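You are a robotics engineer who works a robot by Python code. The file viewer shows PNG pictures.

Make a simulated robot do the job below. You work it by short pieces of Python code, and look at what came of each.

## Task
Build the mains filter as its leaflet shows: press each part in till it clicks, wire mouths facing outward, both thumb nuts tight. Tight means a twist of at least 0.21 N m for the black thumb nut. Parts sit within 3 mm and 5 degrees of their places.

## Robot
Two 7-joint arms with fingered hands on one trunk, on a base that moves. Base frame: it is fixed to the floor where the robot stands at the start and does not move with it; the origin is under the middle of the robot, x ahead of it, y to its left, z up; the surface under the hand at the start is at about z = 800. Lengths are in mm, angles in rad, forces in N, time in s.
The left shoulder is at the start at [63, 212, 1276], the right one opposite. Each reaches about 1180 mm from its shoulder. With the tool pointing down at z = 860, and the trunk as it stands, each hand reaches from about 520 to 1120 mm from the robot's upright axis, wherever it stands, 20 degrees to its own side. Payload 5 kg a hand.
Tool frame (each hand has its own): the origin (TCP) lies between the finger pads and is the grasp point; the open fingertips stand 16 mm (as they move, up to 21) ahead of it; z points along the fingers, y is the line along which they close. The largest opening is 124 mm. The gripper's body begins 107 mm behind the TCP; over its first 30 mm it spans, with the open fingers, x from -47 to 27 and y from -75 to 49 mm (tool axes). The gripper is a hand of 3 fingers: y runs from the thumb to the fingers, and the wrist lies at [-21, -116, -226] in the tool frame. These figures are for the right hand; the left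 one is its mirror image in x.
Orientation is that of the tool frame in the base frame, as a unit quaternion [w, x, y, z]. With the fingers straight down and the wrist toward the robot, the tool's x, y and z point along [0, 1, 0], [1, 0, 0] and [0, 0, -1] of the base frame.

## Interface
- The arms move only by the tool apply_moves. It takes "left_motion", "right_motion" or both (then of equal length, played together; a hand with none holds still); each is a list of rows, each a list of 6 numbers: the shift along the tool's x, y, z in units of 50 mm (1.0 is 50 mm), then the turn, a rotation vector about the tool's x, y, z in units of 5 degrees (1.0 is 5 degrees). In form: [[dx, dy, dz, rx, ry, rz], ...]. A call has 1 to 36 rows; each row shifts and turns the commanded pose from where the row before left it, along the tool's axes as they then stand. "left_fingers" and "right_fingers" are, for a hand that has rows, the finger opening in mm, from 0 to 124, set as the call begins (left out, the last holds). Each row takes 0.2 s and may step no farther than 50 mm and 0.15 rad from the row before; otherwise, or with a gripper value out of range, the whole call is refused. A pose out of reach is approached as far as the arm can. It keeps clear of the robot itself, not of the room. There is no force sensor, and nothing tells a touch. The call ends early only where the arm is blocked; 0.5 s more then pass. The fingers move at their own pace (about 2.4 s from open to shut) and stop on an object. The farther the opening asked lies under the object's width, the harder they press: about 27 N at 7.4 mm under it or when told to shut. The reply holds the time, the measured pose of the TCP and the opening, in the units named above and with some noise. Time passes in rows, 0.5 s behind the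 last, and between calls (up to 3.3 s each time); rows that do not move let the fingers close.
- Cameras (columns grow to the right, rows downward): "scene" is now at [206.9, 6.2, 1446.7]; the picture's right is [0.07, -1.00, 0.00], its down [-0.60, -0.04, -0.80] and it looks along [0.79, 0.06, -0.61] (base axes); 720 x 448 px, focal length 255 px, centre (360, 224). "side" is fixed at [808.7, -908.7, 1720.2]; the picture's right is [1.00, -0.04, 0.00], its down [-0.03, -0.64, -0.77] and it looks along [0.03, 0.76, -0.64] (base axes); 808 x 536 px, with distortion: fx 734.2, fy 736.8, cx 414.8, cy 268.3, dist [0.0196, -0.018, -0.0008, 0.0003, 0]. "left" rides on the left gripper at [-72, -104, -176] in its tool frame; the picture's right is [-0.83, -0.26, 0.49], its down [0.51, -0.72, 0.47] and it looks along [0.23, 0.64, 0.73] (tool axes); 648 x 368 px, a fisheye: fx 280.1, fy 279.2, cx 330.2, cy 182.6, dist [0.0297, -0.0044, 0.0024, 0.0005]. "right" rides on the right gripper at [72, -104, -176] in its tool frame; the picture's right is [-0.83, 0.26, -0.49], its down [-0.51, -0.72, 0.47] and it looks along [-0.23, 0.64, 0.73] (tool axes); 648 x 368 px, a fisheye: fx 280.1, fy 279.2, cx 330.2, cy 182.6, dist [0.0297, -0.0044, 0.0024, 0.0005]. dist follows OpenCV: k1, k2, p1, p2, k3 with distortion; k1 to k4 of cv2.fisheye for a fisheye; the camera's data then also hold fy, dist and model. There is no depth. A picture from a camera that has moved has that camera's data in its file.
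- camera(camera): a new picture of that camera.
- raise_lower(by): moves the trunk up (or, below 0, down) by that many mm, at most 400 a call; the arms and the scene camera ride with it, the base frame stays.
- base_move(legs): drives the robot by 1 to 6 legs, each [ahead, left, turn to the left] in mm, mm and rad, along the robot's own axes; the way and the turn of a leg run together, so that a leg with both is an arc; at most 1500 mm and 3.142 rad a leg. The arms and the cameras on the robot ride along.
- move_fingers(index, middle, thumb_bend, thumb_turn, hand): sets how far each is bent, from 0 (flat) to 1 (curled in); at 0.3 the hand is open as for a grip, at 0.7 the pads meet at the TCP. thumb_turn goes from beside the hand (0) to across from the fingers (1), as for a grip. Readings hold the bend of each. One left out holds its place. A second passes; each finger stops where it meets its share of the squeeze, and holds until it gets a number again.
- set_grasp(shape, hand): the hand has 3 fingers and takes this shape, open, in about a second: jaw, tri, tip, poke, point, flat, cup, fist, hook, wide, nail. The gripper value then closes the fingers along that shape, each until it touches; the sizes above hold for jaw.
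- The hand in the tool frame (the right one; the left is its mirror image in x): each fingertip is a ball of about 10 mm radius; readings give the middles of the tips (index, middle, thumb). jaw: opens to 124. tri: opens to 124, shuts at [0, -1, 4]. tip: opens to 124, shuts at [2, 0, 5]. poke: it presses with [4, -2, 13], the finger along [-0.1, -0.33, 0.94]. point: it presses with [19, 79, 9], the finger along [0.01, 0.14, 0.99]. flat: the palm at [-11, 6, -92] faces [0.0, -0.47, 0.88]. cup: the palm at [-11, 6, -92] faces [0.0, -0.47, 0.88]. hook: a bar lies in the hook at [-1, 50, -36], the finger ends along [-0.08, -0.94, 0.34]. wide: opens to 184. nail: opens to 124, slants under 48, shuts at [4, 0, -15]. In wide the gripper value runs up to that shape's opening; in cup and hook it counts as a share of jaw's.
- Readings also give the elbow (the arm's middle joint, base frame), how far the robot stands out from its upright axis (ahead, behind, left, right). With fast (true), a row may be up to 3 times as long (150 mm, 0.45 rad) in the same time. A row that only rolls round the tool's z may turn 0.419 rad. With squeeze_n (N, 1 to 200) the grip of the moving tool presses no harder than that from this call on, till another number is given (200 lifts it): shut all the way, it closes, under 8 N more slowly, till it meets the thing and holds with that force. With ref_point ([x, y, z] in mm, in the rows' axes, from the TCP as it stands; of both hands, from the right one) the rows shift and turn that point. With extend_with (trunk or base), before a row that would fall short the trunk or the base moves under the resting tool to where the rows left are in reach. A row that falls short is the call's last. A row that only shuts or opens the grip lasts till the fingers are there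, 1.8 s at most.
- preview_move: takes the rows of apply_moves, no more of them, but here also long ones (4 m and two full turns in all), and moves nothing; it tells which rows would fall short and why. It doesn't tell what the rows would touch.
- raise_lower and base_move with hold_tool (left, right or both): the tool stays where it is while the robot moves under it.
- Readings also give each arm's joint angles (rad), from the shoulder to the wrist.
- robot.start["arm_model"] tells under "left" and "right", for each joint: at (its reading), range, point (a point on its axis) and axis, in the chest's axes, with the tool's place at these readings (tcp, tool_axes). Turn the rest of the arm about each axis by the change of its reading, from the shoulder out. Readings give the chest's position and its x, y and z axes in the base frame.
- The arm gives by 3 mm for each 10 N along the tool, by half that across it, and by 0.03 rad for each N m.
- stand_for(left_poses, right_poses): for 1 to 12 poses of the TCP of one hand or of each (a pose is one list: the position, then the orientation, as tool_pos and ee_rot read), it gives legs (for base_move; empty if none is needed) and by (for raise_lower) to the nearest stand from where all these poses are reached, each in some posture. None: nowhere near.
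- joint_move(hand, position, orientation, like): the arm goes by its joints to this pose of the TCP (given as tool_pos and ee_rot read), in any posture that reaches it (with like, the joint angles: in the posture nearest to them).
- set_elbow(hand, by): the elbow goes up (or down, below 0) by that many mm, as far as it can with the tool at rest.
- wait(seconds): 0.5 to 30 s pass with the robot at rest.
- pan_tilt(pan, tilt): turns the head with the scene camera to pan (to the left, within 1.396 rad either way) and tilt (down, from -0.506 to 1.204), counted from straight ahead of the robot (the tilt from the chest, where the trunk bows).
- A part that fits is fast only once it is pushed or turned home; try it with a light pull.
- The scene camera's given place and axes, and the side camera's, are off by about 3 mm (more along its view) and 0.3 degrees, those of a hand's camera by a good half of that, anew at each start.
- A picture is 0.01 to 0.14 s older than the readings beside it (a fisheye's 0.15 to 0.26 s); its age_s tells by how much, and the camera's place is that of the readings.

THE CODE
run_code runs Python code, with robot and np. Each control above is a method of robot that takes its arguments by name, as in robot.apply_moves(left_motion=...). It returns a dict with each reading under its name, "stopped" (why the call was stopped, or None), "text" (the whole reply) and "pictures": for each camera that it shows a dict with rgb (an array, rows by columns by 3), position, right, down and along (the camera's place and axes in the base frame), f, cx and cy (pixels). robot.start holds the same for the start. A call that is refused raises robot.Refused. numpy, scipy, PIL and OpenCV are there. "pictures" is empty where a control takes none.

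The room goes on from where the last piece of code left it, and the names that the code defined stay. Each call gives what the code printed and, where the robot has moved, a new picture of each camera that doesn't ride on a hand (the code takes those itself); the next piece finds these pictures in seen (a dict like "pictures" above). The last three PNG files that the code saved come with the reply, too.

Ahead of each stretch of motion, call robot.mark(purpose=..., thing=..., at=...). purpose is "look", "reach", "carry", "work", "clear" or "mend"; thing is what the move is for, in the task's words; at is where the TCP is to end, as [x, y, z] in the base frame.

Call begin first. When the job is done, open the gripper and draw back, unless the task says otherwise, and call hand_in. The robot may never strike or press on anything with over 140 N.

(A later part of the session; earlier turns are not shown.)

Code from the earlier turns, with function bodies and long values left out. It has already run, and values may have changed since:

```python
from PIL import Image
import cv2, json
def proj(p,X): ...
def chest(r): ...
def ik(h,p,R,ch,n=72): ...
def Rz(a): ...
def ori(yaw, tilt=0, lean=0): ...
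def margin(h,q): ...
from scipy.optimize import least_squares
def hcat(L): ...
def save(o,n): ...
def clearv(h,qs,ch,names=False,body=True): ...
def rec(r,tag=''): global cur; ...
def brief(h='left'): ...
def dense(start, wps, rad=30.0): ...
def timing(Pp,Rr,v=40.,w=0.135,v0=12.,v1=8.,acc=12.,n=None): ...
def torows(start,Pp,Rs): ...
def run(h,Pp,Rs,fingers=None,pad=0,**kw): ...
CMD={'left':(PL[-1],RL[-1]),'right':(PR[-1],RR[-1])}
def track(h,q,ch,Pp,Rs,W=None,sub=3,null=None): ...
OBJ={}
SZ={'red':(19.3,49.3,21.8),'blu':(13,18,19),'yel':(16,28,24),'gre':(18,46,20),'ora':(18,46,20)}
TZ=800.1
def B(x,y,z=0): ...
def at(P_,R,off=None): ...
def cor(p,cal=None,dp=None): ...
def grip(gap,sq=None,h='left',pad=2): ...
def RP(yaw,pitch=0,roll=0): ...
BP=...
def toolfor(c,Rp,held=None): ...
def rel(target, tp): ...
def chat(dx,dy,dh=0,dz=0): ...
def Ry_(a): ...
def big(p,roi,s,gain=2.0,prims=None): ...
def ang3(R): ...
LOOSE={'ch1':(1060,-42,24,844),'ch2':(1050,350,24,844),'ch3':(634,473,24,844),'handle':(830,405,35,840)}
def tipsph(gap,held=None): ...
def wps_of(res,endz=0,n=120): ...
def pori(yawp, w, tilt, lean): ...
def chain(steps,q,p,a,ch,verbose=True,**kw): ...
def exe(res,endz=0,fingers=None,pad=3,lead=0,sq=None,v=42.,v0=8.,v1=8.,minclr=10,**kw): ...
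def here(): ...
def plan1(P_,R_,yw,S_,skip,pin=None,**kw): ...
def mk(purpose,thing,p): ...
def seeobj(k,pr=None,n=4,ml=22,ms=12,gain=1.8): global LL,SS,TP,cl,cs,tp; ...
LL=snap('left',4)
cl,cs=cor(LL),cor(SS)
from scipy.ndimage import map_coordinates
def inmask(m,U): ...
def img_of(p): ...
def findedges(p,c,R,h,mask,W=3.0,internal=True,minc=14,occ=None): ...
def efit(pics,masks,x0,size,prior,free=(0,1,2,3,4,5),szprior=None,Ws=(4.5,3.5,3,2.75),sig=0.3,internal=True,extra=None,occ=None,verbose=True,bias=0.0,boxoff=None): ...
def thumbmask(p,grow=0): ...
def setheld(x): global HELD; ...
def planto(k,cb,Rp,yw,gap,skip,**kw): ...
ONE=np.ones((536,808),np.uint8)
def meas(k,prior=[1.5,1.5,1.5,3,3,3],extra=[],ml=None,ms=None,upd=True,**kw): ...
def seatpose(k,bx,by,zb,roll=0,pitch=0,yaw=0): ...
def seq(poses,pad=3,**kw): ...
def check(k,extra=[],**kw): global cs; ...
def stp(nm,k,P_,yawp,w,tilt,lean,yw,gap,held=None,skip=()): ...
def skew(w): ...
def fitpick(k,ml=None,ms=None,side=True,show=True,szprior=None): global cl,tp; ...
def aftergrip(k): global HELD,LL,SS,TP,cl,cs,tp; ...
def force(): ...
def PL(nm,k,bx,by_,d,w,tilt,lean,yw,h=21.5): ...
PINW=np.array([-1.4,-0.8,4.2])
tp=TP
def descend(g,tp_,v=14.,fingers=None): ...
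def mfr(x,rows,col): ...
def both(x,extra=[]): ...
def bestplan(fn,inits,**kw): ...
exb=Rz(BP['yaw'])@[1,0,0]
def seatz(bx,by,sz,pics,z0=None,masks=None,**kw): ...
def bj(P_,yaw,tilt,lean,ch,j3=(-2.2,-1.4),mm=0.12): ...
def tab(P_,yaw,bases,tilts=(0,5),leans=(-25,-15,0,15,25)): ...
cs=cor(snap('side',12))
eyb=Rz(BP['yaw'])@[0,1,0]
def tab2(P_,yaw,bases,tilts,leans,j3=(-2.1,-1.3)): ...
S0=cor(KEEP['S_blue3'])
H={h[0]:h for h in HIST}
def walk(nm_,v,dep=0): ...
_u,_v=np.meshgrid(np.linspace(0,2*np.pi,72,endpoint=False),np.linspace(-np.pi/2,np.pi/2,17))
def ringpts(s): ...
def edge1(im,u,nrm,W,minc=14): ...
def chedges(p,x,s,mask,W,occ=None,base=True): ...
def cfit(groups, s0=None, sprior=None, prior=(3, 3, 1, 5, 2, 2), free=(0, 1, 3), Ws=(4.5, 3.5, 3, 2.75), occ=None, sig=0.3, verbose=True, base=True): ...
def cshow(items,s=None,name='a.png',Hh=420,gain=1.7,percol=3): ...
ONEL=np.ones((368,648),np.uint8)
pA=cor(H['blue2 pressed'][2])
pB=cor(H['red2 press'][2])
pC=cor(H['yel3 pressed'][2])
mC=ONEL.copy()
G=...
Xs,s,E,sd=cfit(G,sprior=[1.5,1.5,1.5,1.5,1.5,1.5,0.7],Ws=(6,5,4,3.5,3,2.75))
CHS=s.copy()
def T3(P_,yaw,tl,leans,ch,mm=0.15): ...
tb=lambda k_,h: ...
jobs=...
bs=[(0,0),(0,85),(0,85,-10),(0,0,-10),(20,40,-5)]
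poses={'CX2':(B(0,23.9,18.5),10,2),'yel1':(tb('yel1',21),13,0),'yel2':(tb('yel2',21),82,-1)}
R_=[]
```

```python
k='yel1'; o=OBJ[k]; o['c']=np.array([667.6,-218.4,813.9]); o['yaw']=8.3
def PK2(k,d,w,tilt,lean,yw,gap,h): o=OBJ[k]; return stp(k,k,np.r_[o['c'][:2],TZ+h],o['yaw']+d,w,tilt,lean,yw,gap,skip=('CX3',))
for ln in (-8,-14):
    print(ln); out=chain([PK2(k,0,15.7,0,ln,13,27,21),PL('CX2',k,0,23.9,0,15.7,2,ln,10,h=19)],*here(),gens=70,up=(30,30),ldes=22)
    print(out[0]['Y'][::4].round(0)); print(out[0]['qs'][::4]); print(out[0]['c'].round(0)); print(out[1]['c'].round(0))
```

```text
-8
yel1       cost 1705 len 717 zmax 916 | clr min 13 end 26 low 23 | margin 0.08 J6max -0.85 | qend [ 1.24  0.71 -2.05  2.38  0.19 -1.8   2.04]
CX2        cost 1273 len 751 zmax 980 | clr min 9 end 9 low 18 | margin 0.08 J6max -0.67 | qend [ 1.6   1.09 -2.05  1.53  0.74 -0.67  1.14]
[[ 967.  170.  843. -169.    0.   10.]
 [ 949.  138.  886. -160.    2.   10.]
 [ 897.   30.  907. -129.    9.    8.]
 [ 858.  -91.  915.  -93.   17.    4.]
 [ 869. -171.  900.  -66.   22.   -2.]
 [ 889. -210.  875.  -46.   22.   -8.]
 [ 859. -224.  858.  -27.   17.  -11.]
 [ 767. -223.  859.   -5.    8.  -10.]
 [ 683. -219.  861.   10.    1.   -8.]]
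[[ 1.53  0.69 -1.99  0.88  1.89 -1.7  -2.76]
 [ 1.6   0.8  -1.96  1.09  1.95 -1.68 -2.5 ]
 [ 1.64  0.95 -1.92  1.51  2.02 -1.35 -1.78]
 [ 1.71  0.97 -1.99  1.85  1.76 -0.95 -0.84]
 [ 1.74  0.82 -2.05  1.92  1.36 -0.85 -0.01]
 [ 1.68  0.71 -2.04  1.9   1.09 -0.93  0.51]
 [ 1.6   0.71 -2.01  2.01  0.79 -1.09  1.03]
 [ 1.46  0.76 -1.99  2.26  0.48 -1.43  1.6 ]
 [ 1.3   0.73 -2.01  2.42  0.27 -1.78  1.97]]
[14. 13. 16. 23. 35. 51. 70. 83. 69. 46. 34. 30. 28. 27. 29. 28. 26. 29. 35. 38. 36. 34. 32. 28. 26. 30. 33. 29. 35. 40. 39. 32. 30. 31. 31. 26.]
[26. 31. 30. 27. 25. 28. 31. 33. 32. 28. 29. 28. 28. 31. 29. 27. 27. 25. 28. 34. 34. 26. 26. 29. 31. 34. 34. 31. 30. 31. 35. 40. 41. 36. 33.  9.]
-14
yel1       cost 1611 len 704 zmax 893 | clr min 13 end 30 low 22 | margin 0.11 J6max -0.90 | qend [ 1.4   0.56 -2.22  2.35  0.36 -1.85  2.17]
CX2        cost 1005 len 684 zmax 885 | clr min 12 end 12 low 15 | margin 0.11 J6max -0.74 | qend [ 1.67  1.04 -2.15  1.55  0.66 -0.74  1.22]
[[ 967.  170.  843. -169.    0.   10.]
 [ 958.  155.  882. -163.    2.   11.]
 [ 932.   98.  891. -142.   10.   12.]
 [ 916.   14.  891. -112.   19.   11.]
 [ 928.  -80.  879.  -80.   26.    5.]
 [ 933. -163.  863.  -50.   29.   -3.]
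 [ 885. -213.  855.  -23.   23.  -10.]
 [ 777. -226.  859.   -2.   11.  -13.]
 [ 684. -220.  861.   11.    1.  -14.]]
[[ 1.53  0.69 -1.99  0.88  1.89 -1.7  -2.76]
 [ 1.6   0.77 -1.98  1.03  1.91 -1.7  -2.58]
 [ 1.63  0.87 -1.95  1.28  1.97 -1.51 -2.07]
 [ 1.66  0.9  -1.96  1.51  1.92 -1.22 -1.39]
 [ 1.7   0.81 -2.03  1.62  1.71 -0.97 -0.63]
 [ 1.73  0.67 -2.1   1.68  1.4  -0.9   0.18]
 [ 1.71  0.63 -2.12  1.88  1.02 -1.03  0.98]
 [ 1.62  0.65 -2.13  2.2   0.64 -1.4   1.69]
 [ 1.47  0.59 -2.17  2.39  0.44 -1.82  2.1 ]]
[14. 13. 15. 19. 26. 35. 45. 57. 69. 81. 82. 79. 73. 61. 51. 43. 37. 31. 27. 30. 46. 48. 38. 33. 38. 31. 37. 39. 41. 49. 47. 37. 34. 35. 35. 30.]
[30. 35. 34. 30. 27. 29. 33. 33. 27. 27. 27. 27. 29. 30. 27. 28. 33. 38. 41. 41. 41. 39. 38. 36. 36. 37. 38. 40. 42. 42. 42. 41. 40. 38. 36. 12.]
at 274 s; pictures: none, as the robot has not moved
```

```python
def bj2(P_,yaw,tilt,lean,ch,j3=(-2.1,-1.0),mm=0.17,n=360):
    p,R=at(P_,ori(yaw,tilt,lean),PINW); qs=ik('left',p,R,ch,n)
    if not len(qs): return None
    qs=qs[(margin('left',qs)>mm)&(qs[:,5]<-0.3)&(qs[:,3]>0.5)&(qs[:,2]>j3[0])&(qs[:,2]<j3[1])&(qs[:,0]>0)]
    if not len(qs): return None
    c,nm=clearv('left',qs,ch,True); i=c.argmax(); return c[i],nm[i],qs[i]
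poses={'CX2':(B(0,23.9,18.5),10,2,-10),'yel1':(tb('yel1',21),13,0,-10),'yel2':(tb('yel2',21),82,-1,-7)}
R_=[]
for dh in (0,-8,-16,-24):
    for dx in (-70,-100,-130,-160):
        for dy in (0,-40,-80,-120,-160):
            ch=chat(dx,dy,dh); v=[]; Q=[]
            for n_,(P_,yw,tl,ln) in poses.items():
                r=bj2(P_,yw,tl,ln,ch); v.append(-99 if r is None else r[0]); Q.append(None if r is None else r[2])
            R_.append((round(min(v),1),dx,dy,dh,np.round(v),Q))
R_.sort(key=lambda r:-r[0])
for r in R_[:14]: print(r[:5],'J6',r[5][0][5].round(2),'J4',r[5][1][3].round(2),'J7',r[5][2][6].round(2))
```

```text
(np.float64(13.8), -160, -40, -24, array([15., 30., 14.])) J6 -0.51 J4 2.29 J7 2.75
(np.float64(13.8), -160, -80, -24, array([14., 30., 19.])) J6 -0.45 J4 2.3 J7 2.71
(np.float64(13.4), -160, -120, -24, array([13., 30., 25.])) J6 -0.4 J4 2.31 J7 2.66
(np.float64(12.6), -130, -80, -16, array([13., 30., 16.])) J6 -0.48 J4 2.31 J7 2.72
(np.float64(11.7), -160, -160, -24, array([12., 30., 25.])) J6 -0.36 J4 2.3 J7 2.43
(np.float64(11.5), -130, -120, -16, array([11., 30., 21.])) J6 -0.44 J4 2.31 J7 2.67
(np.float64(10.9), -160, 0, -16, array([11., 30., 14.])) J6 -0.57 J4 2.22 J7 2.74
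(np.float64(10.5), -130, -40, -16, array([12., 30., 10.])) J6 -0.54 J4 2.29 J7 2.76
(np.float64(10.5), -130, -160, -16, array([11., 30., 25.])) J6 -0.39 J4 2.31 J7 2.6
(np.float64(10.5), -160, -80, -16, array([10., 30., 23.])) J6 -0.47 J4 2.25 J7 2.67
(np.float64(10.4), -160, -40, -16, array([10., 30., 17.])) J6 -0.52 J4 2.24 J7 2.71
(np.float64(10.2), -100, -120, -8, array([10., 30., 19.])) J6 -0.46 J4 2.31 J7 2.68
(np.float64(10.1), -160, 0, -24, array([14., 30., 10.])) J6 -0.57 J4 2.27 J7 2.79
(np.float64(10.0), -100, -80, -8, array([10., 30., 13.])) J6 -0.52 J4 2.31 J7 2.73
at 274 s; pictures: none, as the robot has not moved
```

```python
Rg=pori(o['yaw'],15.7,0,-13); Pg=np.r_[o['c'][:2],TZ+20.8]
x0_=out[0]['x']
res=bestplan(lambda **kw:plan1(Pg,Rg,13,tipsph(28),(k,'CX3'),pin=PINW,up=(34,30),gens=80,ldes=28,**kw),[x0_,x0_])
def prev(res,endz):
    w=wps_of(res,endz); Pp,Rs=timing(*dense(CMD['left'],w,0),v=42.,v0=8.,v1=8.); rows=torows(CMD['left'],Pp,Rs); r=robot.preview_move(left_motion=rows); print(len(rows),r['text'][:900])
prev(res,0)
```

```text
cost 1628 len 731 zmax 932 | clr min 13 end 29 low 28 | margin 0.10 J6max -0.90 | qend [ 1.36  0.6  -2.17  2.36  0.32 -1.85  2.13]
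cost 1628 len 728 zmax 920 | clr min 13 end 29 low 28 | margin 0.10 J6max -0.89 | qend [ 1.36  0.6  -2.17  2.36  0.32 -1.85  2.13]
[[ 967.  170.  843. -169.    0.   10.]
 [ 954.  147.  892. -163.    2.   10.]
 [ 913.   64.  919. -141.    9.   11.]
 [ 884.  -41.  932. -111.   17.   10.]
 [ 894. -133.  914.  -81.   24.    5.]
 [ 905. -198.  883.  -52.   26.   -3.]
 [ 867. -230.  861.  -25.   22.   -9.]
 [ 770. -231.  859.   -3.   10.  -12.]
 [ 683. -220.  861.   11.    1.  -13.]]
c [14. 13. 15. 21. 30. 42. 55. 71. 79. 69. 62. 51. 49. 52. 53. 45. 36. 27. 27. 42. 41. 32. 28. 31. 37. 35. 40. 42. 45. 51. 47. 37. 34. 34. 34. 29.]
low [ 2. 36. 40. 45. 51. 60. 68. 65. 59. 54. 57. 66. 79. 93. 95. 89. 82. 74. 65. 57. 49. 42. 36. 32. 29. 28. 28. 29. 28. 33. 35. 36. 36. 36. 33.  3.]
28 every row is in reach
left fingertips at the last pose, as now bent (base frame): [[681.0, -216.0, 820.0], [664.0, -221.0, 898.0], [650.0, -220.0, 823.0]]
at 274 s; pictures: scene, side
```

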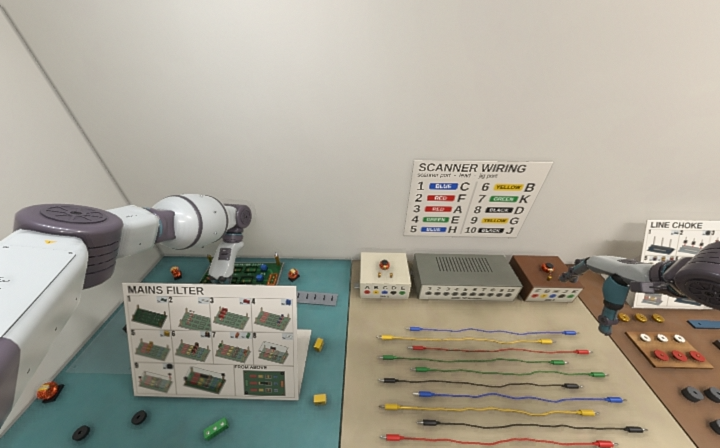

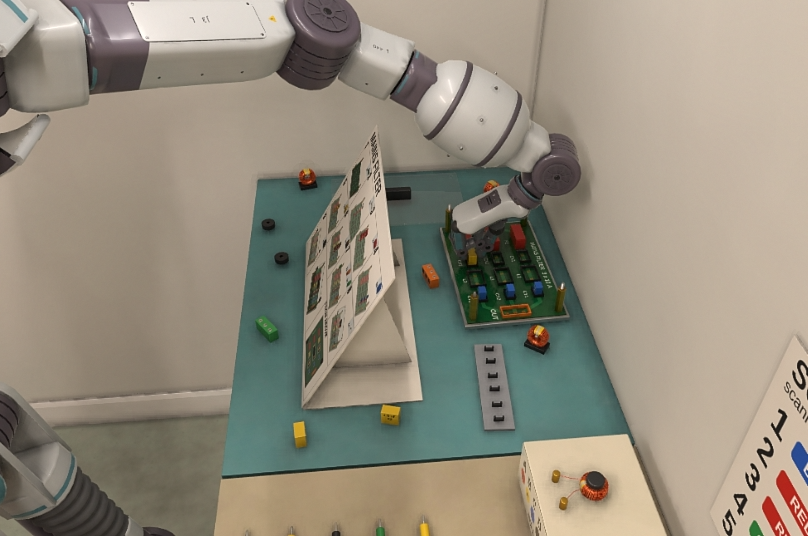

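```python
def robust(res,dj=(-0.15,0.15,0.3),ch=None):
    ch=ch or chest(cur); Y=res['Y']; out=[]
    for d_ in dj:
        cc=[]
        for y,q in zip(Y,res['qs']):
            qs=ik('left',y[:3],ori(*y[3:]),ch,360); qs=qs[(margin('left',qs)>0.0)] if len(qs) else qs
            if not len(qs): cc.append(np.nan); continue
            q2=q.copy(); q2[2]+=d_; i=(np.abs(qs-q2)*[1,1,6,1,0.5,0.5,0.5]).sum(1).argmin(); cc.append(clearv('left',qs[i:i+1],ch)[0])
        print(d_,np.round(cc)); out.append(cc)
    return np.array(out)
_=robust(res)
```

```text
-0.15 [14. 14. 16. 21. 30. 42. 56. 72. 79. 69. 62. 52. 52. 52. 53. 45. 36. 27. 27. 42. 41. 32. 28. 32. 44. 42. 44. 42. 45. 51. 48. 41. 36. 35. 34. 32.]
0.15 [14. 13. 15. 21. 30. 41. 55. 70. 79. 69. 62. 52. 52. 52. 53. 45. 36. 27. 27. 42. 41. 32. 28. 32. 27. 26. 31. 41. 45. 51. 48. 41. 36. 35. 34. 32.]
0.3 [13. 13. 15. 20. 29. 41. 55. 70. 75. 69. 62. 52. 52. 52. 53. 45. 36. 27. 27. 42. 41. 32. 27. 20. 14. 15. 23. 38. 45. 51. 48. 41. 36. 35. 34. 32.]
at 274 s; pictures: none, as the robot has not moved
```

```python
mk('reach','yellow capacitor',res['p1'])
exe(res,endz=30,fingers=28,lead=2); YAW=13
seeobj(k)
```

```text
rows 28 minclr 13 wrist/Bwall margin 0.10 dq 0.22 pred [ 1.4   0.61 -2.15  2.41  0.37 -1.88  2.13]
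t 281.7 stop None | left [668.0, -217.9, 856.0] gap 27.8 q [ 1.38  0.62 -2.14  2.41  0.36 -1.88  2.1 ] E [704.1, 127.6, 1207.5] clr 35 pip/leaflet chest [308.6, -339.5, 1372.4]
tool [ 668.12 -219.29  858.11] [ 12.42  -0.77 -13.03] err [-0.09 -1.46  0.99] tips [[-1.6, 24.4, 5.0], [-0.3, -24.9, 4.5]] gap 27.8
at 282 s; pictures: scene, side, a.png, b.png
```

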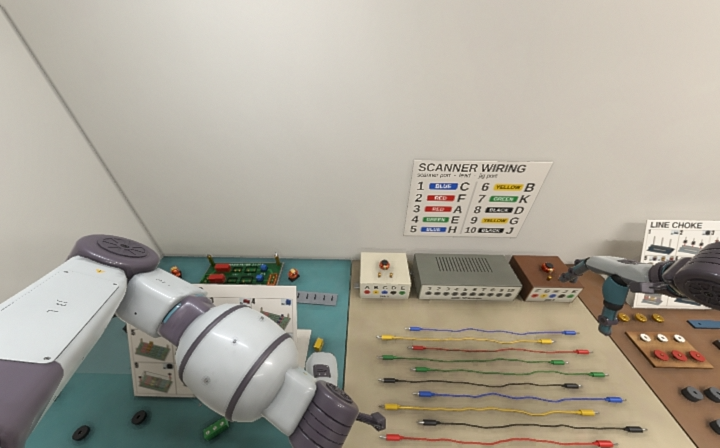

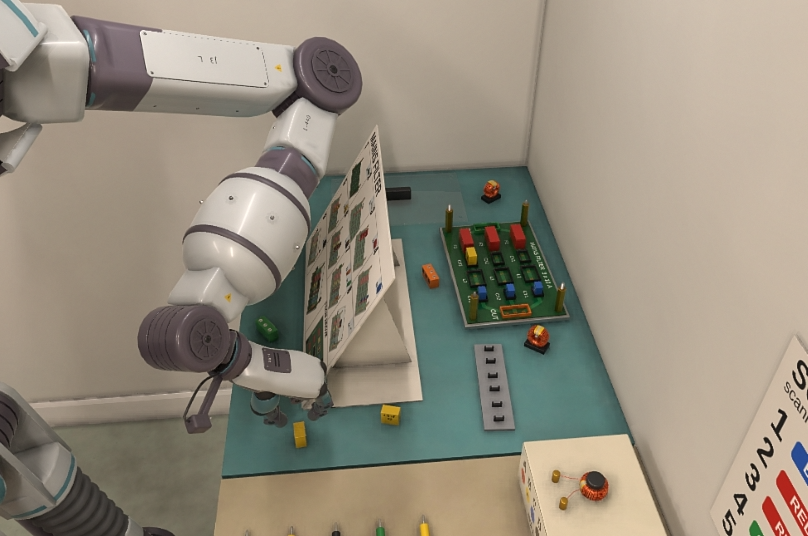

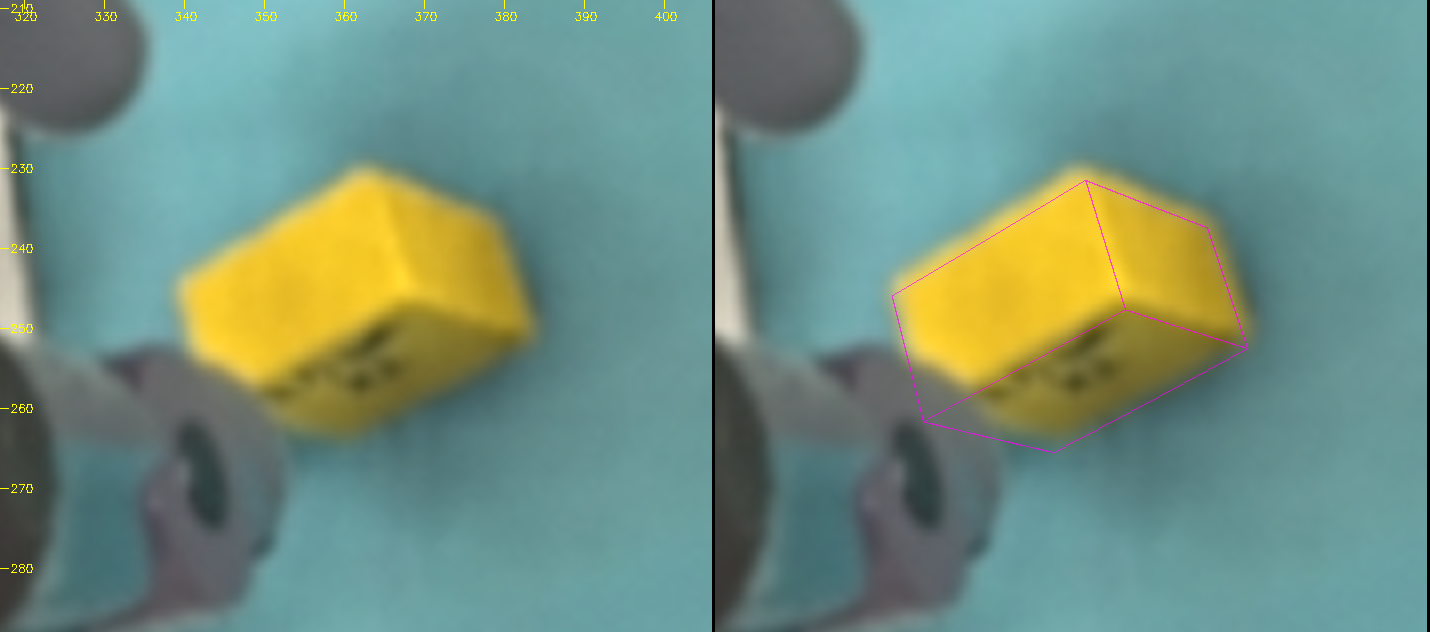

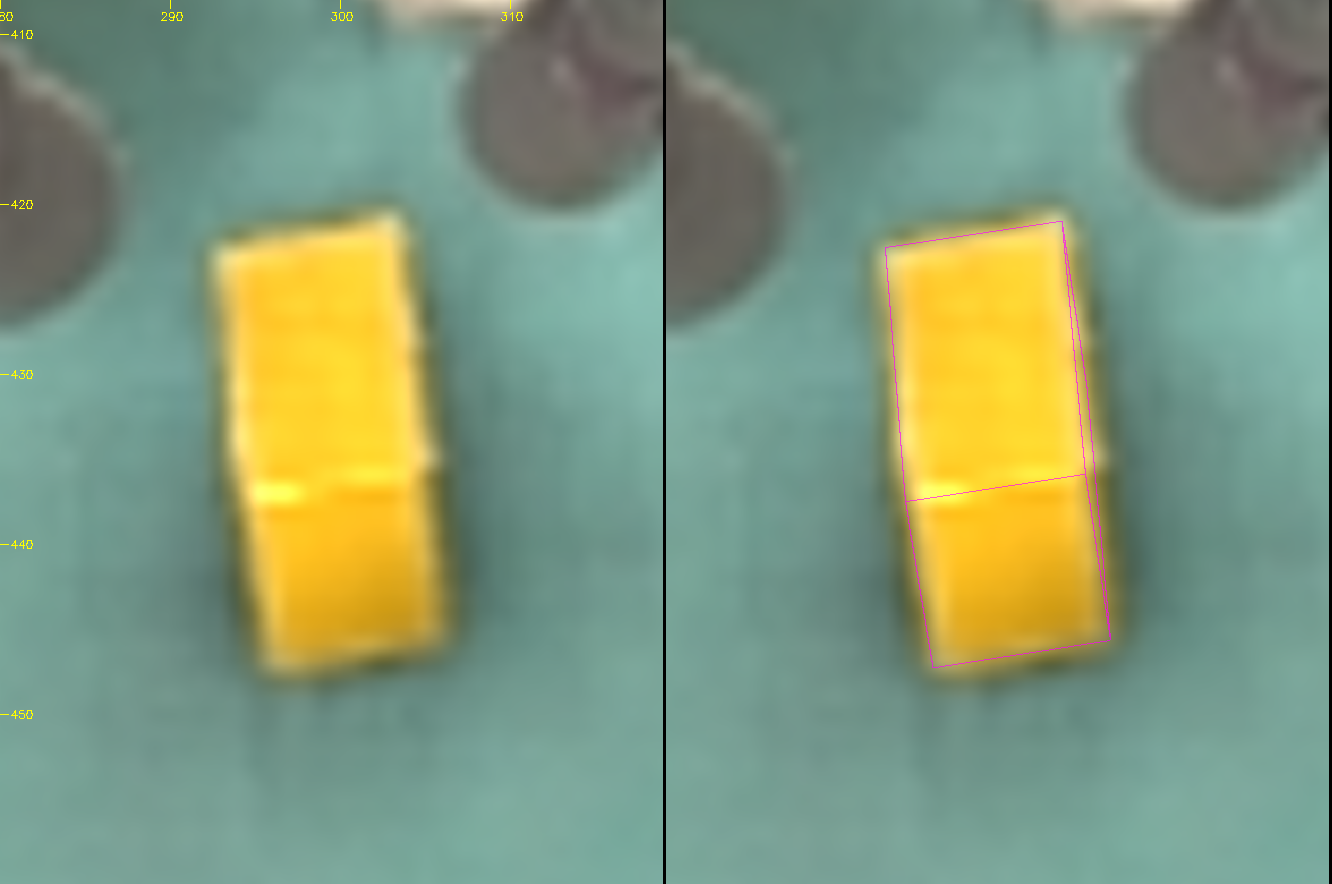

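```python
fitpick(k,show=False); o=OBJ[k]
g=at(np.r_[o['c'][:2],TZ+20.8],pori(o['yaw'],15.7,2,-13),PINW)
mk('reach','yellow capacitor',g[0])
descend(g,tp); grip(0,sq=14,pad=1); brief()
aftergrip(k); x=meas(k)
save(hcat([big(cs,(245,305,295,350),10,gain=1.8),big(S0,(245,305,295,350),10,gain=1.8)]),'b.png')
```

```text
side [ 667.62 -218.44  813.85    8.27] [0.19 0.38 0.99] hand [ 668.54 -219.32  814.74    6.84] [0.42 0.55 0.89 0.71] n 86 [15.7 28.  23.9]
tool corr [-0.92  0.89 -0.89] yaw 7.326502534942846
t 284.5 stop None | left [667.2, -216.0, 826.4] gap 11.4 q [ 1.36  0.62 -2.16  2.35  0.34 -1.81  2.09] E [695.9, 126.9, 1196.7] clr 31 pip/leaflet chest [308.2, -339.6, 1372.8]
tool [ 666.44 -215.94  826.04] [ 11.98   0.84 -12.84] vs goal [-1.95  1.91 -1.06] tips [[-3.7, 14.6, 5.4], [-0.4, -16.6, 2.9]] 11.4
efit [ 667.55 -216.24  811.39    4.72   -3.4     4.13   15.7    28.     23.9 ] 
   d [-0.07  2.2  -2.46 -2.61 -3.4   4.13  0.    0.    0.  ] sd [0.22 0.28 0.42 0.66 0.74 0.94] n [73, 30] mad [0.12, 0.18]
held [-3.76  1.24 14.15] board [-386.83 -338.03   -4.11] [-0.49 -3.4   4.13]
at 285 s; pictures: scene, side, a.png, b.png
```

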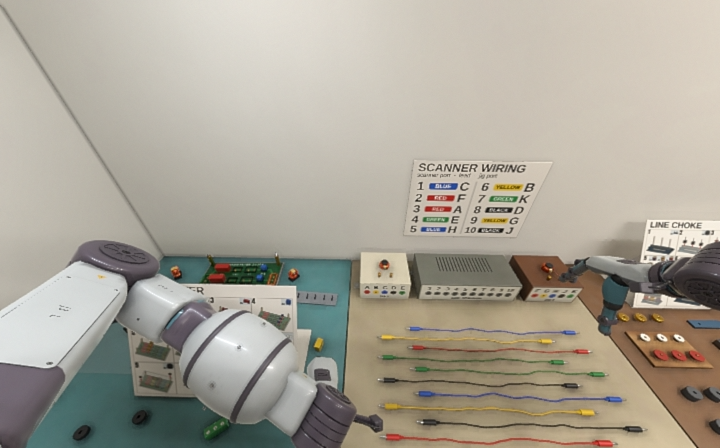

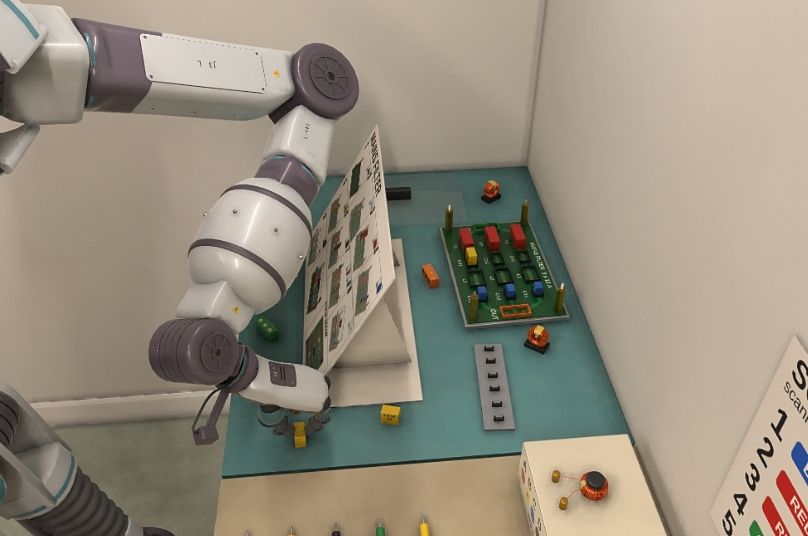

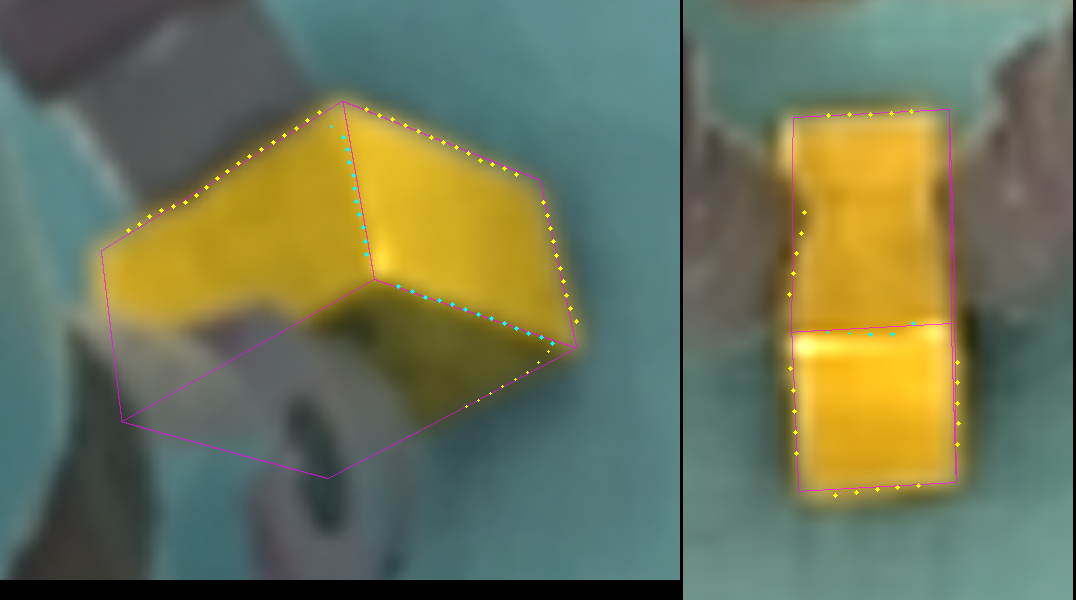

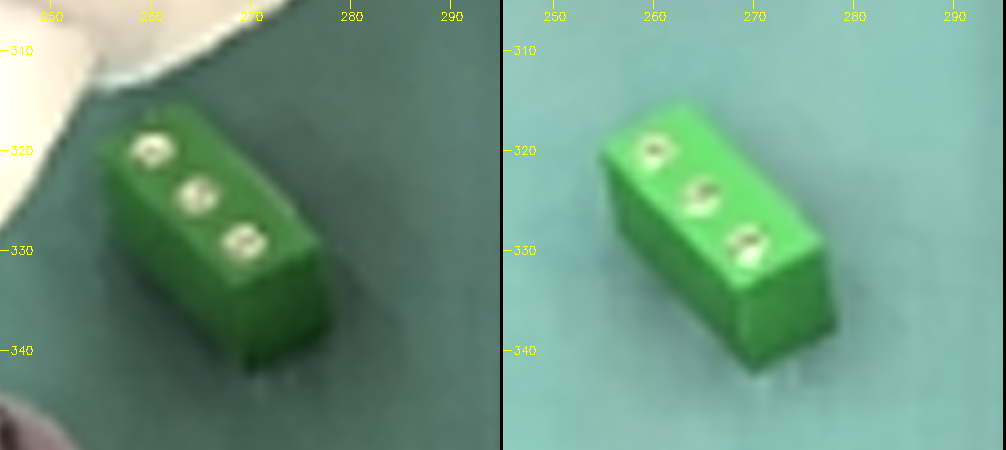

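```python
xh,E,sd=efit([cl],[thumbmask(LL)],np.r_[x[:2]+[-1,-0.7],TZ+12.3,x[3:6]],SZ['yel'],[2,2,0.5,3,3,3]); setheld(xh)
cb=B(0,23.9,12); Rp=Rz(BP['yaw'])@Ry_(4)
p1,R1=toolfor(cb,Rp); print(ang3(R1))
res=bestplan(lambda **kw:planto(k,cb,Rp,10,12,(k,),up=(28,36),gens=80,ldes=22,**kw),[out[1]['x'],out[1]['x'],None])
print(res['qs'][::5]); _=robust(res,(0.15,))
```

```text
efit [ 665.94 -218.03  814.13    5.7    -3.04    4.9    15.7    28.     23.9 ] 
   d [-0.62 -1.09 -0.07  0.99  0.36  0.77  0.    0.    0.  ] sd [0.3  0.34 0.48 0.68 0.69 1.08] n [76] mad [0.12]
held [-4.54 -0.75 11.19] board [-388.6  -339.67   -1.37] [ 0.5  -3.04  4.9 ]
[ 11.52  -0.38 -15.75]
hand [1020.35  180.73  839.51] [ 11.52  -0.38 -15.75]
cost 1060 len 706 zmax 902 | clr min 9 end 9 low 21 | margin 0.11 J6max -0.79 | qend [ 1.66  1.03 -2.16  1.56  0.61 -0.79  1.29]
hand [1020.35  180.73  839.51] [ 11.52  -0.38 -15.75]
cost 1060 len 705 zmax 902 | clr min 9 end 9 low 21 | margin 0.11 J6max -0.79 | qend [ 1.66  1.03 -2.16  1.56  0.61 -0.79  1.29]
hand [1020.35  180.73  839.51] [ 11.52  -0.38 -15.75]
cost 1060 len 706 zmax 902 | clr min 9 end 9 low 21 | margin 0.11 J6max -0.79 | qend [ 1.66  1.03 -2.16  1.56  0.61 -0.79  1.29]
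[[ 669. -217.  827.   12.    1.  -13.]
 [ 708. -209.  868.   12.    0.  -16.]
 [ 835. -175.  888.   10.   -0.  -26.]
 [ 964. -114.  901.    8.   -2.  -34.]
 [1024.  -32.  900.    8.   -4.  -34.]
 [1032.   53.  891.    8.   -6.  -29.]
 [1022.  122.  884.    9.   -5.  -23.]
 [1019.  162.  883.   10.   -3.  -18.]
 [1020.  179.  880.   11.   -1.  -16.]]
c [29. 32. 31. 28. 25. 30. 32. 32. 25. 28. 27. 26. 28. 31. 28. 26. 28. 32. 33. 32. 30. 29. 28. 27. 27. 28. 30. 32. 35. 38. 40. 41. 41. 40. 38.  9.]
low [ -6.  22.  25.  30.  34.  39.  33.  30.  37.  58.  62.  64.  66.  64.  47.  34.  28.  28.  34.  37.  30.  25.  23.  25.  33.  33.  32.  32.  32.  32.  28.
  25.  23.  21.  18. -11.]
[[ 1.36  0.62 -2.15  2.35  0.34 -1.82  2.09]
 [ 1.48  0.63 -2.09  2.32  0.49 -1.8   1.95]
 [ 1.64  0.61 -2.08  1.99  0.6  -1.65  1.59]
 [ 1.69  0.66 -2.12  1.76  0.56 -1.46  1.4 ]
 [ 1.7   0.85 -2.15  1.73  0.47 -1.23  1.39]
 [ 1.71  1.01 -2.15  1.7   0.48 -1.    1.35]
 [ 1.73  1.07 -2.15  1.64  0.6  -0.87  1.26]
 [ 1.66  1.03 -2.16  1.56  0.61 -0.79  1.29]]
0.15 [32. 33. 32. 30. 29. 33. 32. 32. 25. 21. 15. 11. 14. 17. 19. 22. 22. 21. 20. 19. 18. 17. 17. 18. 20. 22. 25. 27. 30. 31. 33. 33. 33. 32. 30.  2.]
at 285 s; pictures: none, as the robot has not moved
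```

```python
Rp=Rz(BP['yaw'])@Ry_(6.3); cb=B(0,23.9,0)+Rp@[0,0,12]
res=bestplan(lambda **kw:planto(k,cb,Rp,10,12,(k,),up=(28,38),gens=80,ldes=22,cdes=38,**kw),[res['x'],res['x']+np.r_[0,0,0,0,40,0,0,0,0,0,40,0,0,0]])
print(res['qs'][::5]); _=robust(res,(0.15,))
```

```text
hand [1022.14  180.89  839.41] [ 11.52   1.9  -16.01]
cost 1125 len 727 zmax 902 | clr min 11 end 11 low 22 | margin 0.11 J6max -0.81 | qend [ 1.63  1.03 -2.09  1.53  0.68 -0.81  1.19]
hand [1022.14  180.89  839.41] [ 11.52   1.9  -16.01]
cost 1125 len 727 zmax 902 | clr min 11 end 11 low 22 | margin 0.11 J6max -0.81 | qend [ 1.63  1.03 -2.09  1.53  0.68 -0.81  1.19]
[[ 669. -217.  827.   12.    1.  -13.]
 [ 707. -216.  868.   12.    1.  -15.]
 [ 831. -200.  887.   10.    2.  -20.]
 [ 955. -151.  900.    9.    2.  -24.]
 [1013.  -59.  900.    9.    1.  -25.]
 [1021.   48.  891.    9.   -0.  -23.]
 [1014.  131.  885.   10.   -1.  -20.]
 [1016.  170.  885.   11.    1.  -18.]
 [1021.  181.  882.   11.    2.  -16.]]
c [29. 32. 32. 30. 31. 37. 41. 42. 37. 38. 36. 37. 40. 43. 38. 35. 37. 42. 44. 44. 42. 40. 39. 38. 38. 39. 40. 41. 42. 43. 44. 44. 44. 43. 41. 11.]
low [ -6.  22.  25.  30.  34.  39.  37.  31.  36.  54.  62.  65.  67.  68.  68.  49.  36.  29.  31.  34.  32.  26.  25.  31.  34.  34.  34.  34.  32.  29.  27.
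  25.  24.  22.  20. -11.]
[[ 1.36  0.62 -2.15  2.35  0.34 -1.82  2.09]
 [ 1.48  0.64 -2.07  2.32  0.49 -1.77  1.96]
 [ 1.62  0.63 -2.02  2.01  0.65 -1.57  1.63]
 [ 1.67  0.71 -2.04  1.79  0.66 -1.36  1.4 ]
 [ 1.68  0.9  -2.07  1.73  0.6  -1.15  1.31]
 [ 1.69  1.04 -2.09  1.68  0.6  -0.97  1.23]
 [ 1.7   1.07 -2.09  1.61  0.69 -0.88  1.15]
 [ 1.63  1.03 -2.09  1.53  0.68 -0.81  1.19]]
0.15 [32. 33. 33. 33. 35. 40. 41. 42. 37. 29. 24. 24. 27. 29. 33. 36. 36. 35. 35. 33. 31. 29. 30. 30. 30. 31. 32. 33. 35. 36. 36. 36. 36. 35. 32.  3.]
at 285 s; pictures: none, as the robot has not moved
```

```python
mk('carry','yellow capacitor',res['p1'])
exe(res,endz=14); YAW=11.5
x=check(k); both(x)
```

```text
rows 20 minclr 22 bulge/leaflet margin 0.11 dq 0.09 pred [ 1.65  1.04 -2.09  1.55  0.69 -0.83  1.17]
t 289.4 stop None | left [1022.6, 182.5, 851.8] gap 11.4 q [ 1.65  1.04 -2.09  1.55  0.69 -0.83  1.17] E [592.7, 269.8, 1330.8] clr 20 bulge/leaflet chest [308.3, -339.5, 1372.9]
dp [ 1.01  0.55 -0.08  0.02  0.04  0.05] n 20 rms 0.45 max 1.67
tool [1021.9   180.67  852.71] [ 11.49   2.11 -16.24] err [-0.25 -0.22 -0.7 ] [-0.03  0.2  -0.24] tips [[-3.1, 13.5, 5.3], [-0.8, -16.1, 2.8]] gap 11.4
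part in board [ 1.   23.75 25.22] ang [-0.04  0.21  6.53]
efit [1021.26  178.52  839.95    6.37   -0.89    7.61   15.7    28.     23.9 ] 
   d [ 0.29 -0.71 -0.78  1.21 -1.1   1.08  0.    0.    0.  ] sd [0.37 0.51 0.72 0.71 1.01 0.97] n [78, 27] mad [0.17, 0.26]
board [ 1.23 23.01 24.44] [ 1.17 -0.89  7.61]
at 289 s; pictures: scene, side, a.png
```

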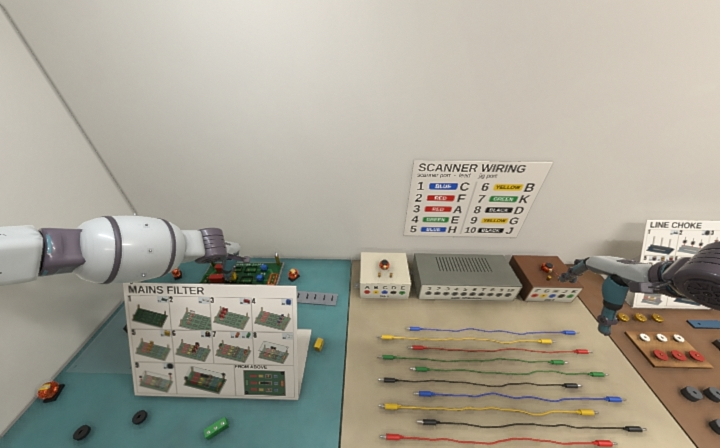

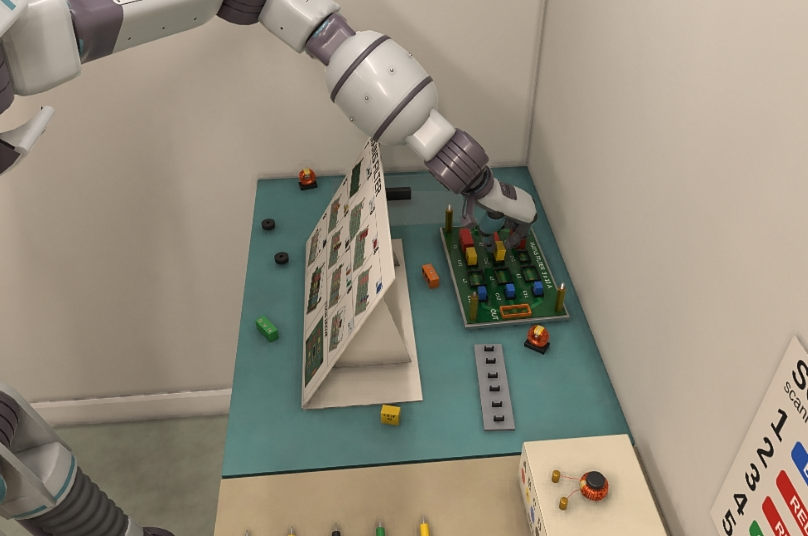

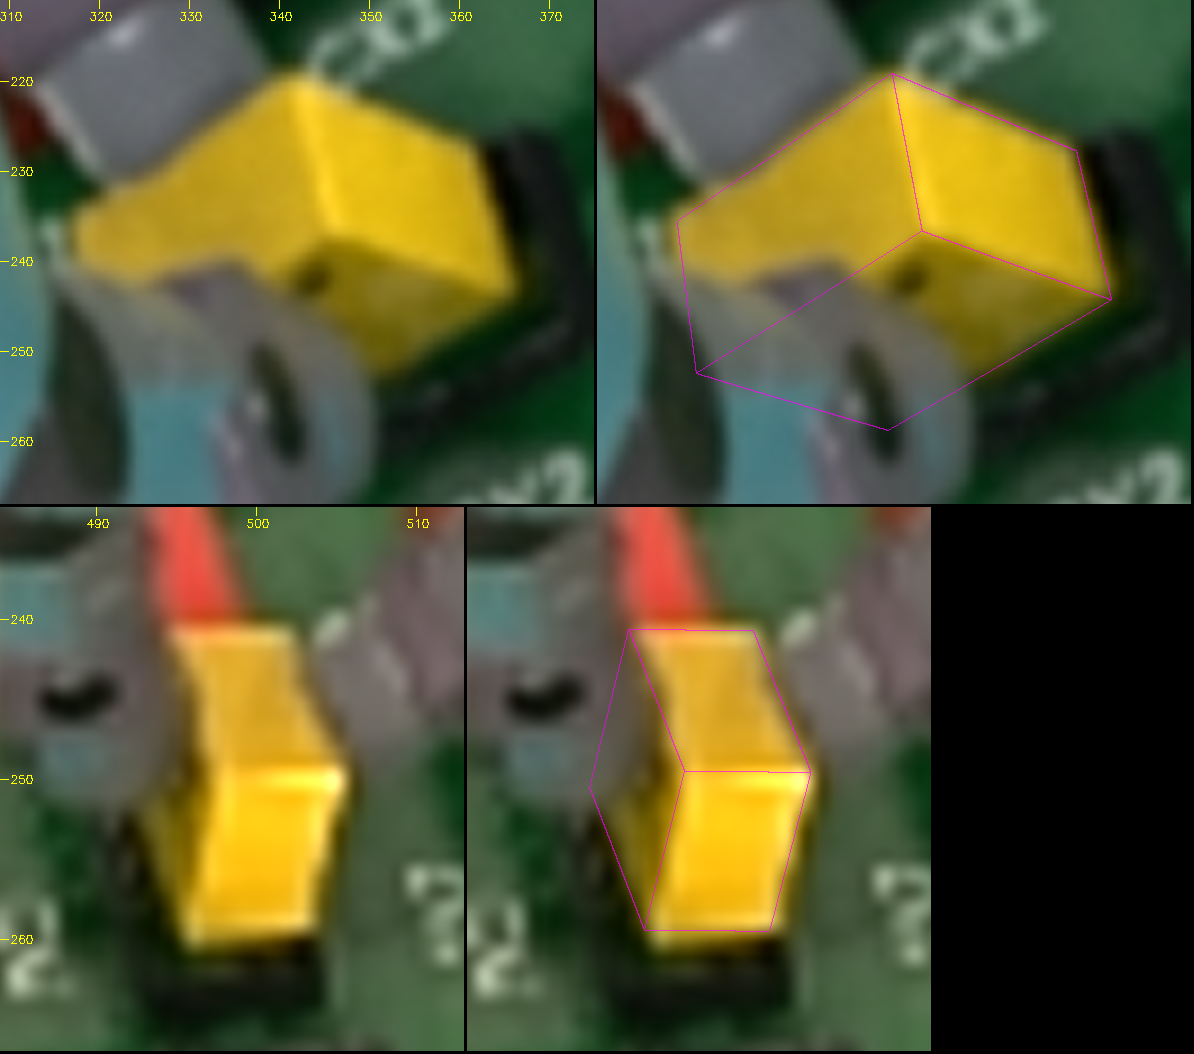

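```python
x[5]-=1.8; x[:3]+=exb*0.1; setheld(x); FREE=(tp[0]-CMD['left'][0])[2]
ps=[seatpose(k,bx,by,z,roll=5.2) for bx,by,z in ((0,23.5,10.3),(0,23.9,7.6),(0,23.9,5.2),(-0.1,23.9,3.4),(-0.4,23.9,2.2))]
tg=[rel(t,tp) for t in ps]; qs=track('left',cur['left_joint angles'],chest(cur),np.array([t[0] for t in tg]),np.array([t[1] for t in tg])); print(clearv('left',qs,chest(cur)).round(0),ang3(ps[-1][1]))
mk('carry','yellow capacitor',seatpose(k,0,23.9,0)[0])
seq(ps); brief()
x=check(k); both(x); print('force',force())
```

```text
held [-5.49 -0.48 11.72] board [ 1.33 23.01 24.44] [ 1.17 -0.89  5.81]
[18. 16. 14. 13. 12.] [ 10.35   1.42 -17.08]
t 291.0 stop None | left [1021.5, 180.3, 844.3] gap 11.7 q [ 1.63  1.04 -2.09  1.55  0.65 -0.82  1.19] E [592.0, 267.6, 1322.5] clr 11 bulge/leaflet chest [307.0, -339.2, 1372.7]
dp [ 1.4   0.82 -0.01  0.    0.01  0.06] n 18 rms 0.39 max 0.92
tool [1021.76  180.11  844.76] [ 10.25   1.28 -16.9 ] err [ 0.41 -1.39  1.66] [-0.13  0.06 -0.06] tips [[-3.1, 13.5, 5.3], [0.5, -15.8, 3.5]] gap 11.7
part in board [ 1.26 22.64 16.46] ang [-0.1  -0.16  5.05]
efit [1020.59  178.31  833.38    4.31    1.63    6.61   15.7    28.     23.9 ] 
   d [-0.74  0.15  1.41 -0.8   1.8   1.57  0.    0.    0.  ] sd [0.35 0.48 0.66 0.69 1.03 0.88] n [74, 24] mad [0.14, 0.12]
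board [ 0.54 22.86 17.88] [-0.9   1.63  6.61]
force 7.867421869138601
at 291 s; pictures: scene, side, a.png
```

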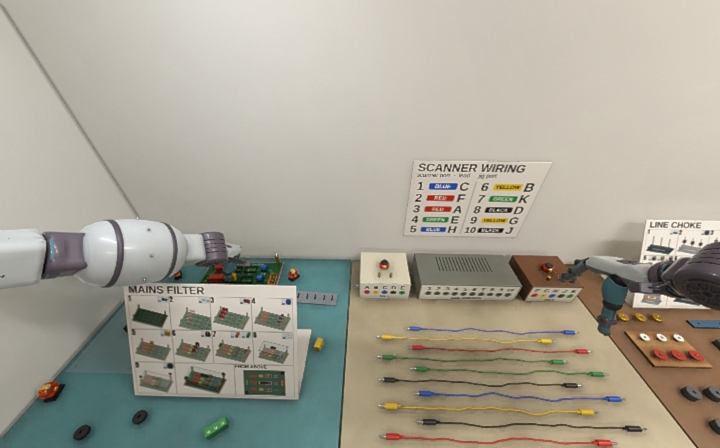

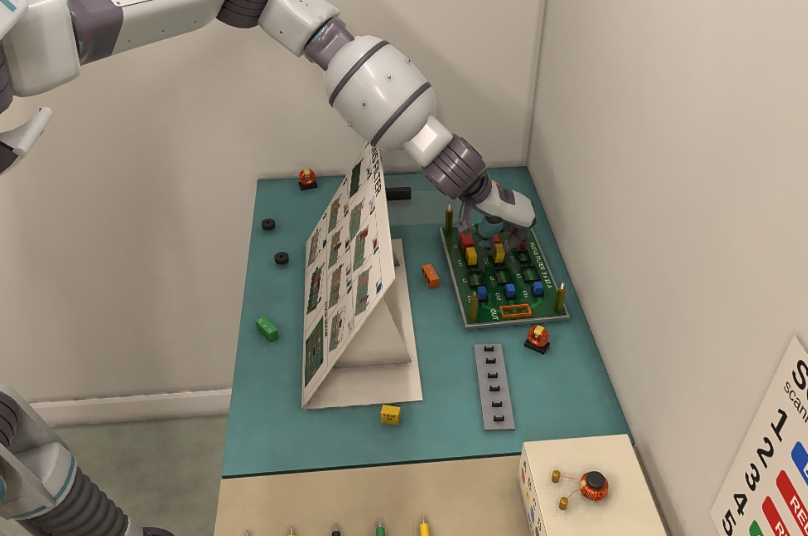

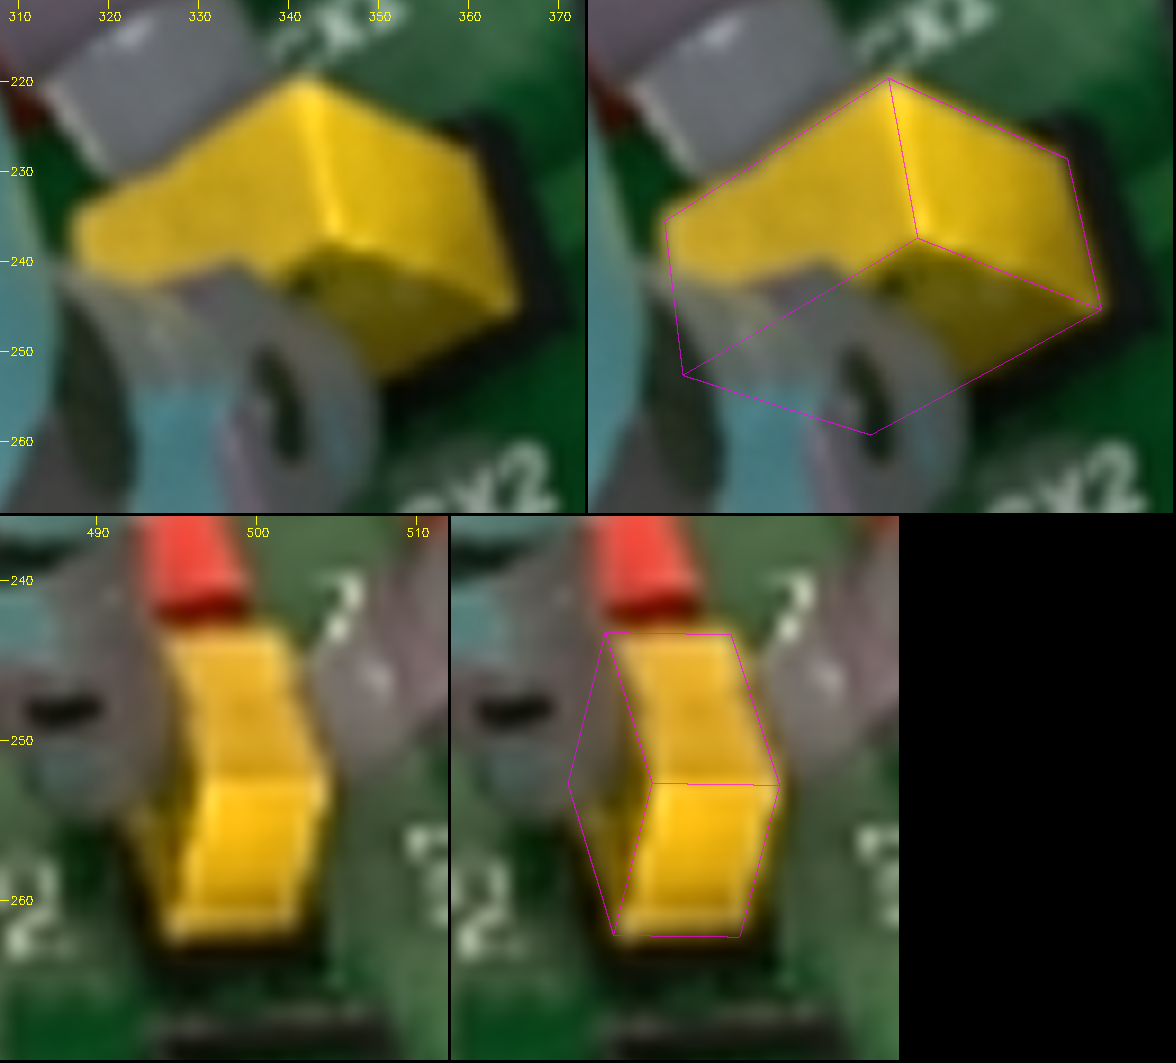

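```python
mk('work','yellow capacitor',seatpose(k,0,23.9,-1)[0])
r=rec(robot.set_elbow(hand='left',by=45),'elbow'); cur['cmd']=CMD['left']; brief()
p0,R0=CMD['left']
run('left',[p0+exb*a+eyb*b+[0,0,z] for a,b,z in ((-0.6,0.4,-1.5),(-1.3,0.7,-3.6),(-1.9,0.8,-5.8),(-2.2,0.8,-7.6))],[R0]*4,pad=3); brief()
x=check(k); both(x); print('force',force())
```

```text
t 292.1 stop None | left [1021.7, 180.1, 843.8] gap 11.8 q [ 1.83  0.95 -2.42  1.54  0.67 -0.72  1.36] E [625.9, 248.2, 1371.1] clr 31 bulge/leaflet chest [307.0, -339.3, 1372.9]
t 293.6 stop None | left [1020.3, 181.8, 838.9] gap 11.0 q [ 1.75  0.99 -2.29  1.54  0.65 -0.76  1.3 ] E [608.9, 256.7, 1348.9] clr 18 bulge/leaflet chest [306.9, -339.5, 1372.3]
dp [ 1.39  0.6  -0.09  0.04  0.02  0.01] n 18 rms 0.34 max 0.95
tool [1020.88  180.79  840.21] [ 10.25   1.04 -16.86] err [ 1.8  -1.31  4.71] [-0.13 -0.17 -0.02] tips [[-3.1, 13.5, 5.3], [0.5, -15.8, 3.5]] gap 11.0
part in board [ 0.51 23.39 11.91] ang [-0.09 -0.19  4.8 ]
efit [1020.78  180.64  829.41    5.52    3.6    -0.68   15.7    28.     23.9 ] 
   d [ 0.27  1.81  2.    0.41  3.78 -5.49  0.    0.    0.  ] sd [0.41 0.57 0.76 0.73 1.19 0.86] n [59, 26] mad [0.21, 0.45]
board [ 0.94 25.17 13.91] [ 0.32  3.6  -0.68]
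force 18.026271933244214
at 294 s; pictures: scene, side, a.png
```

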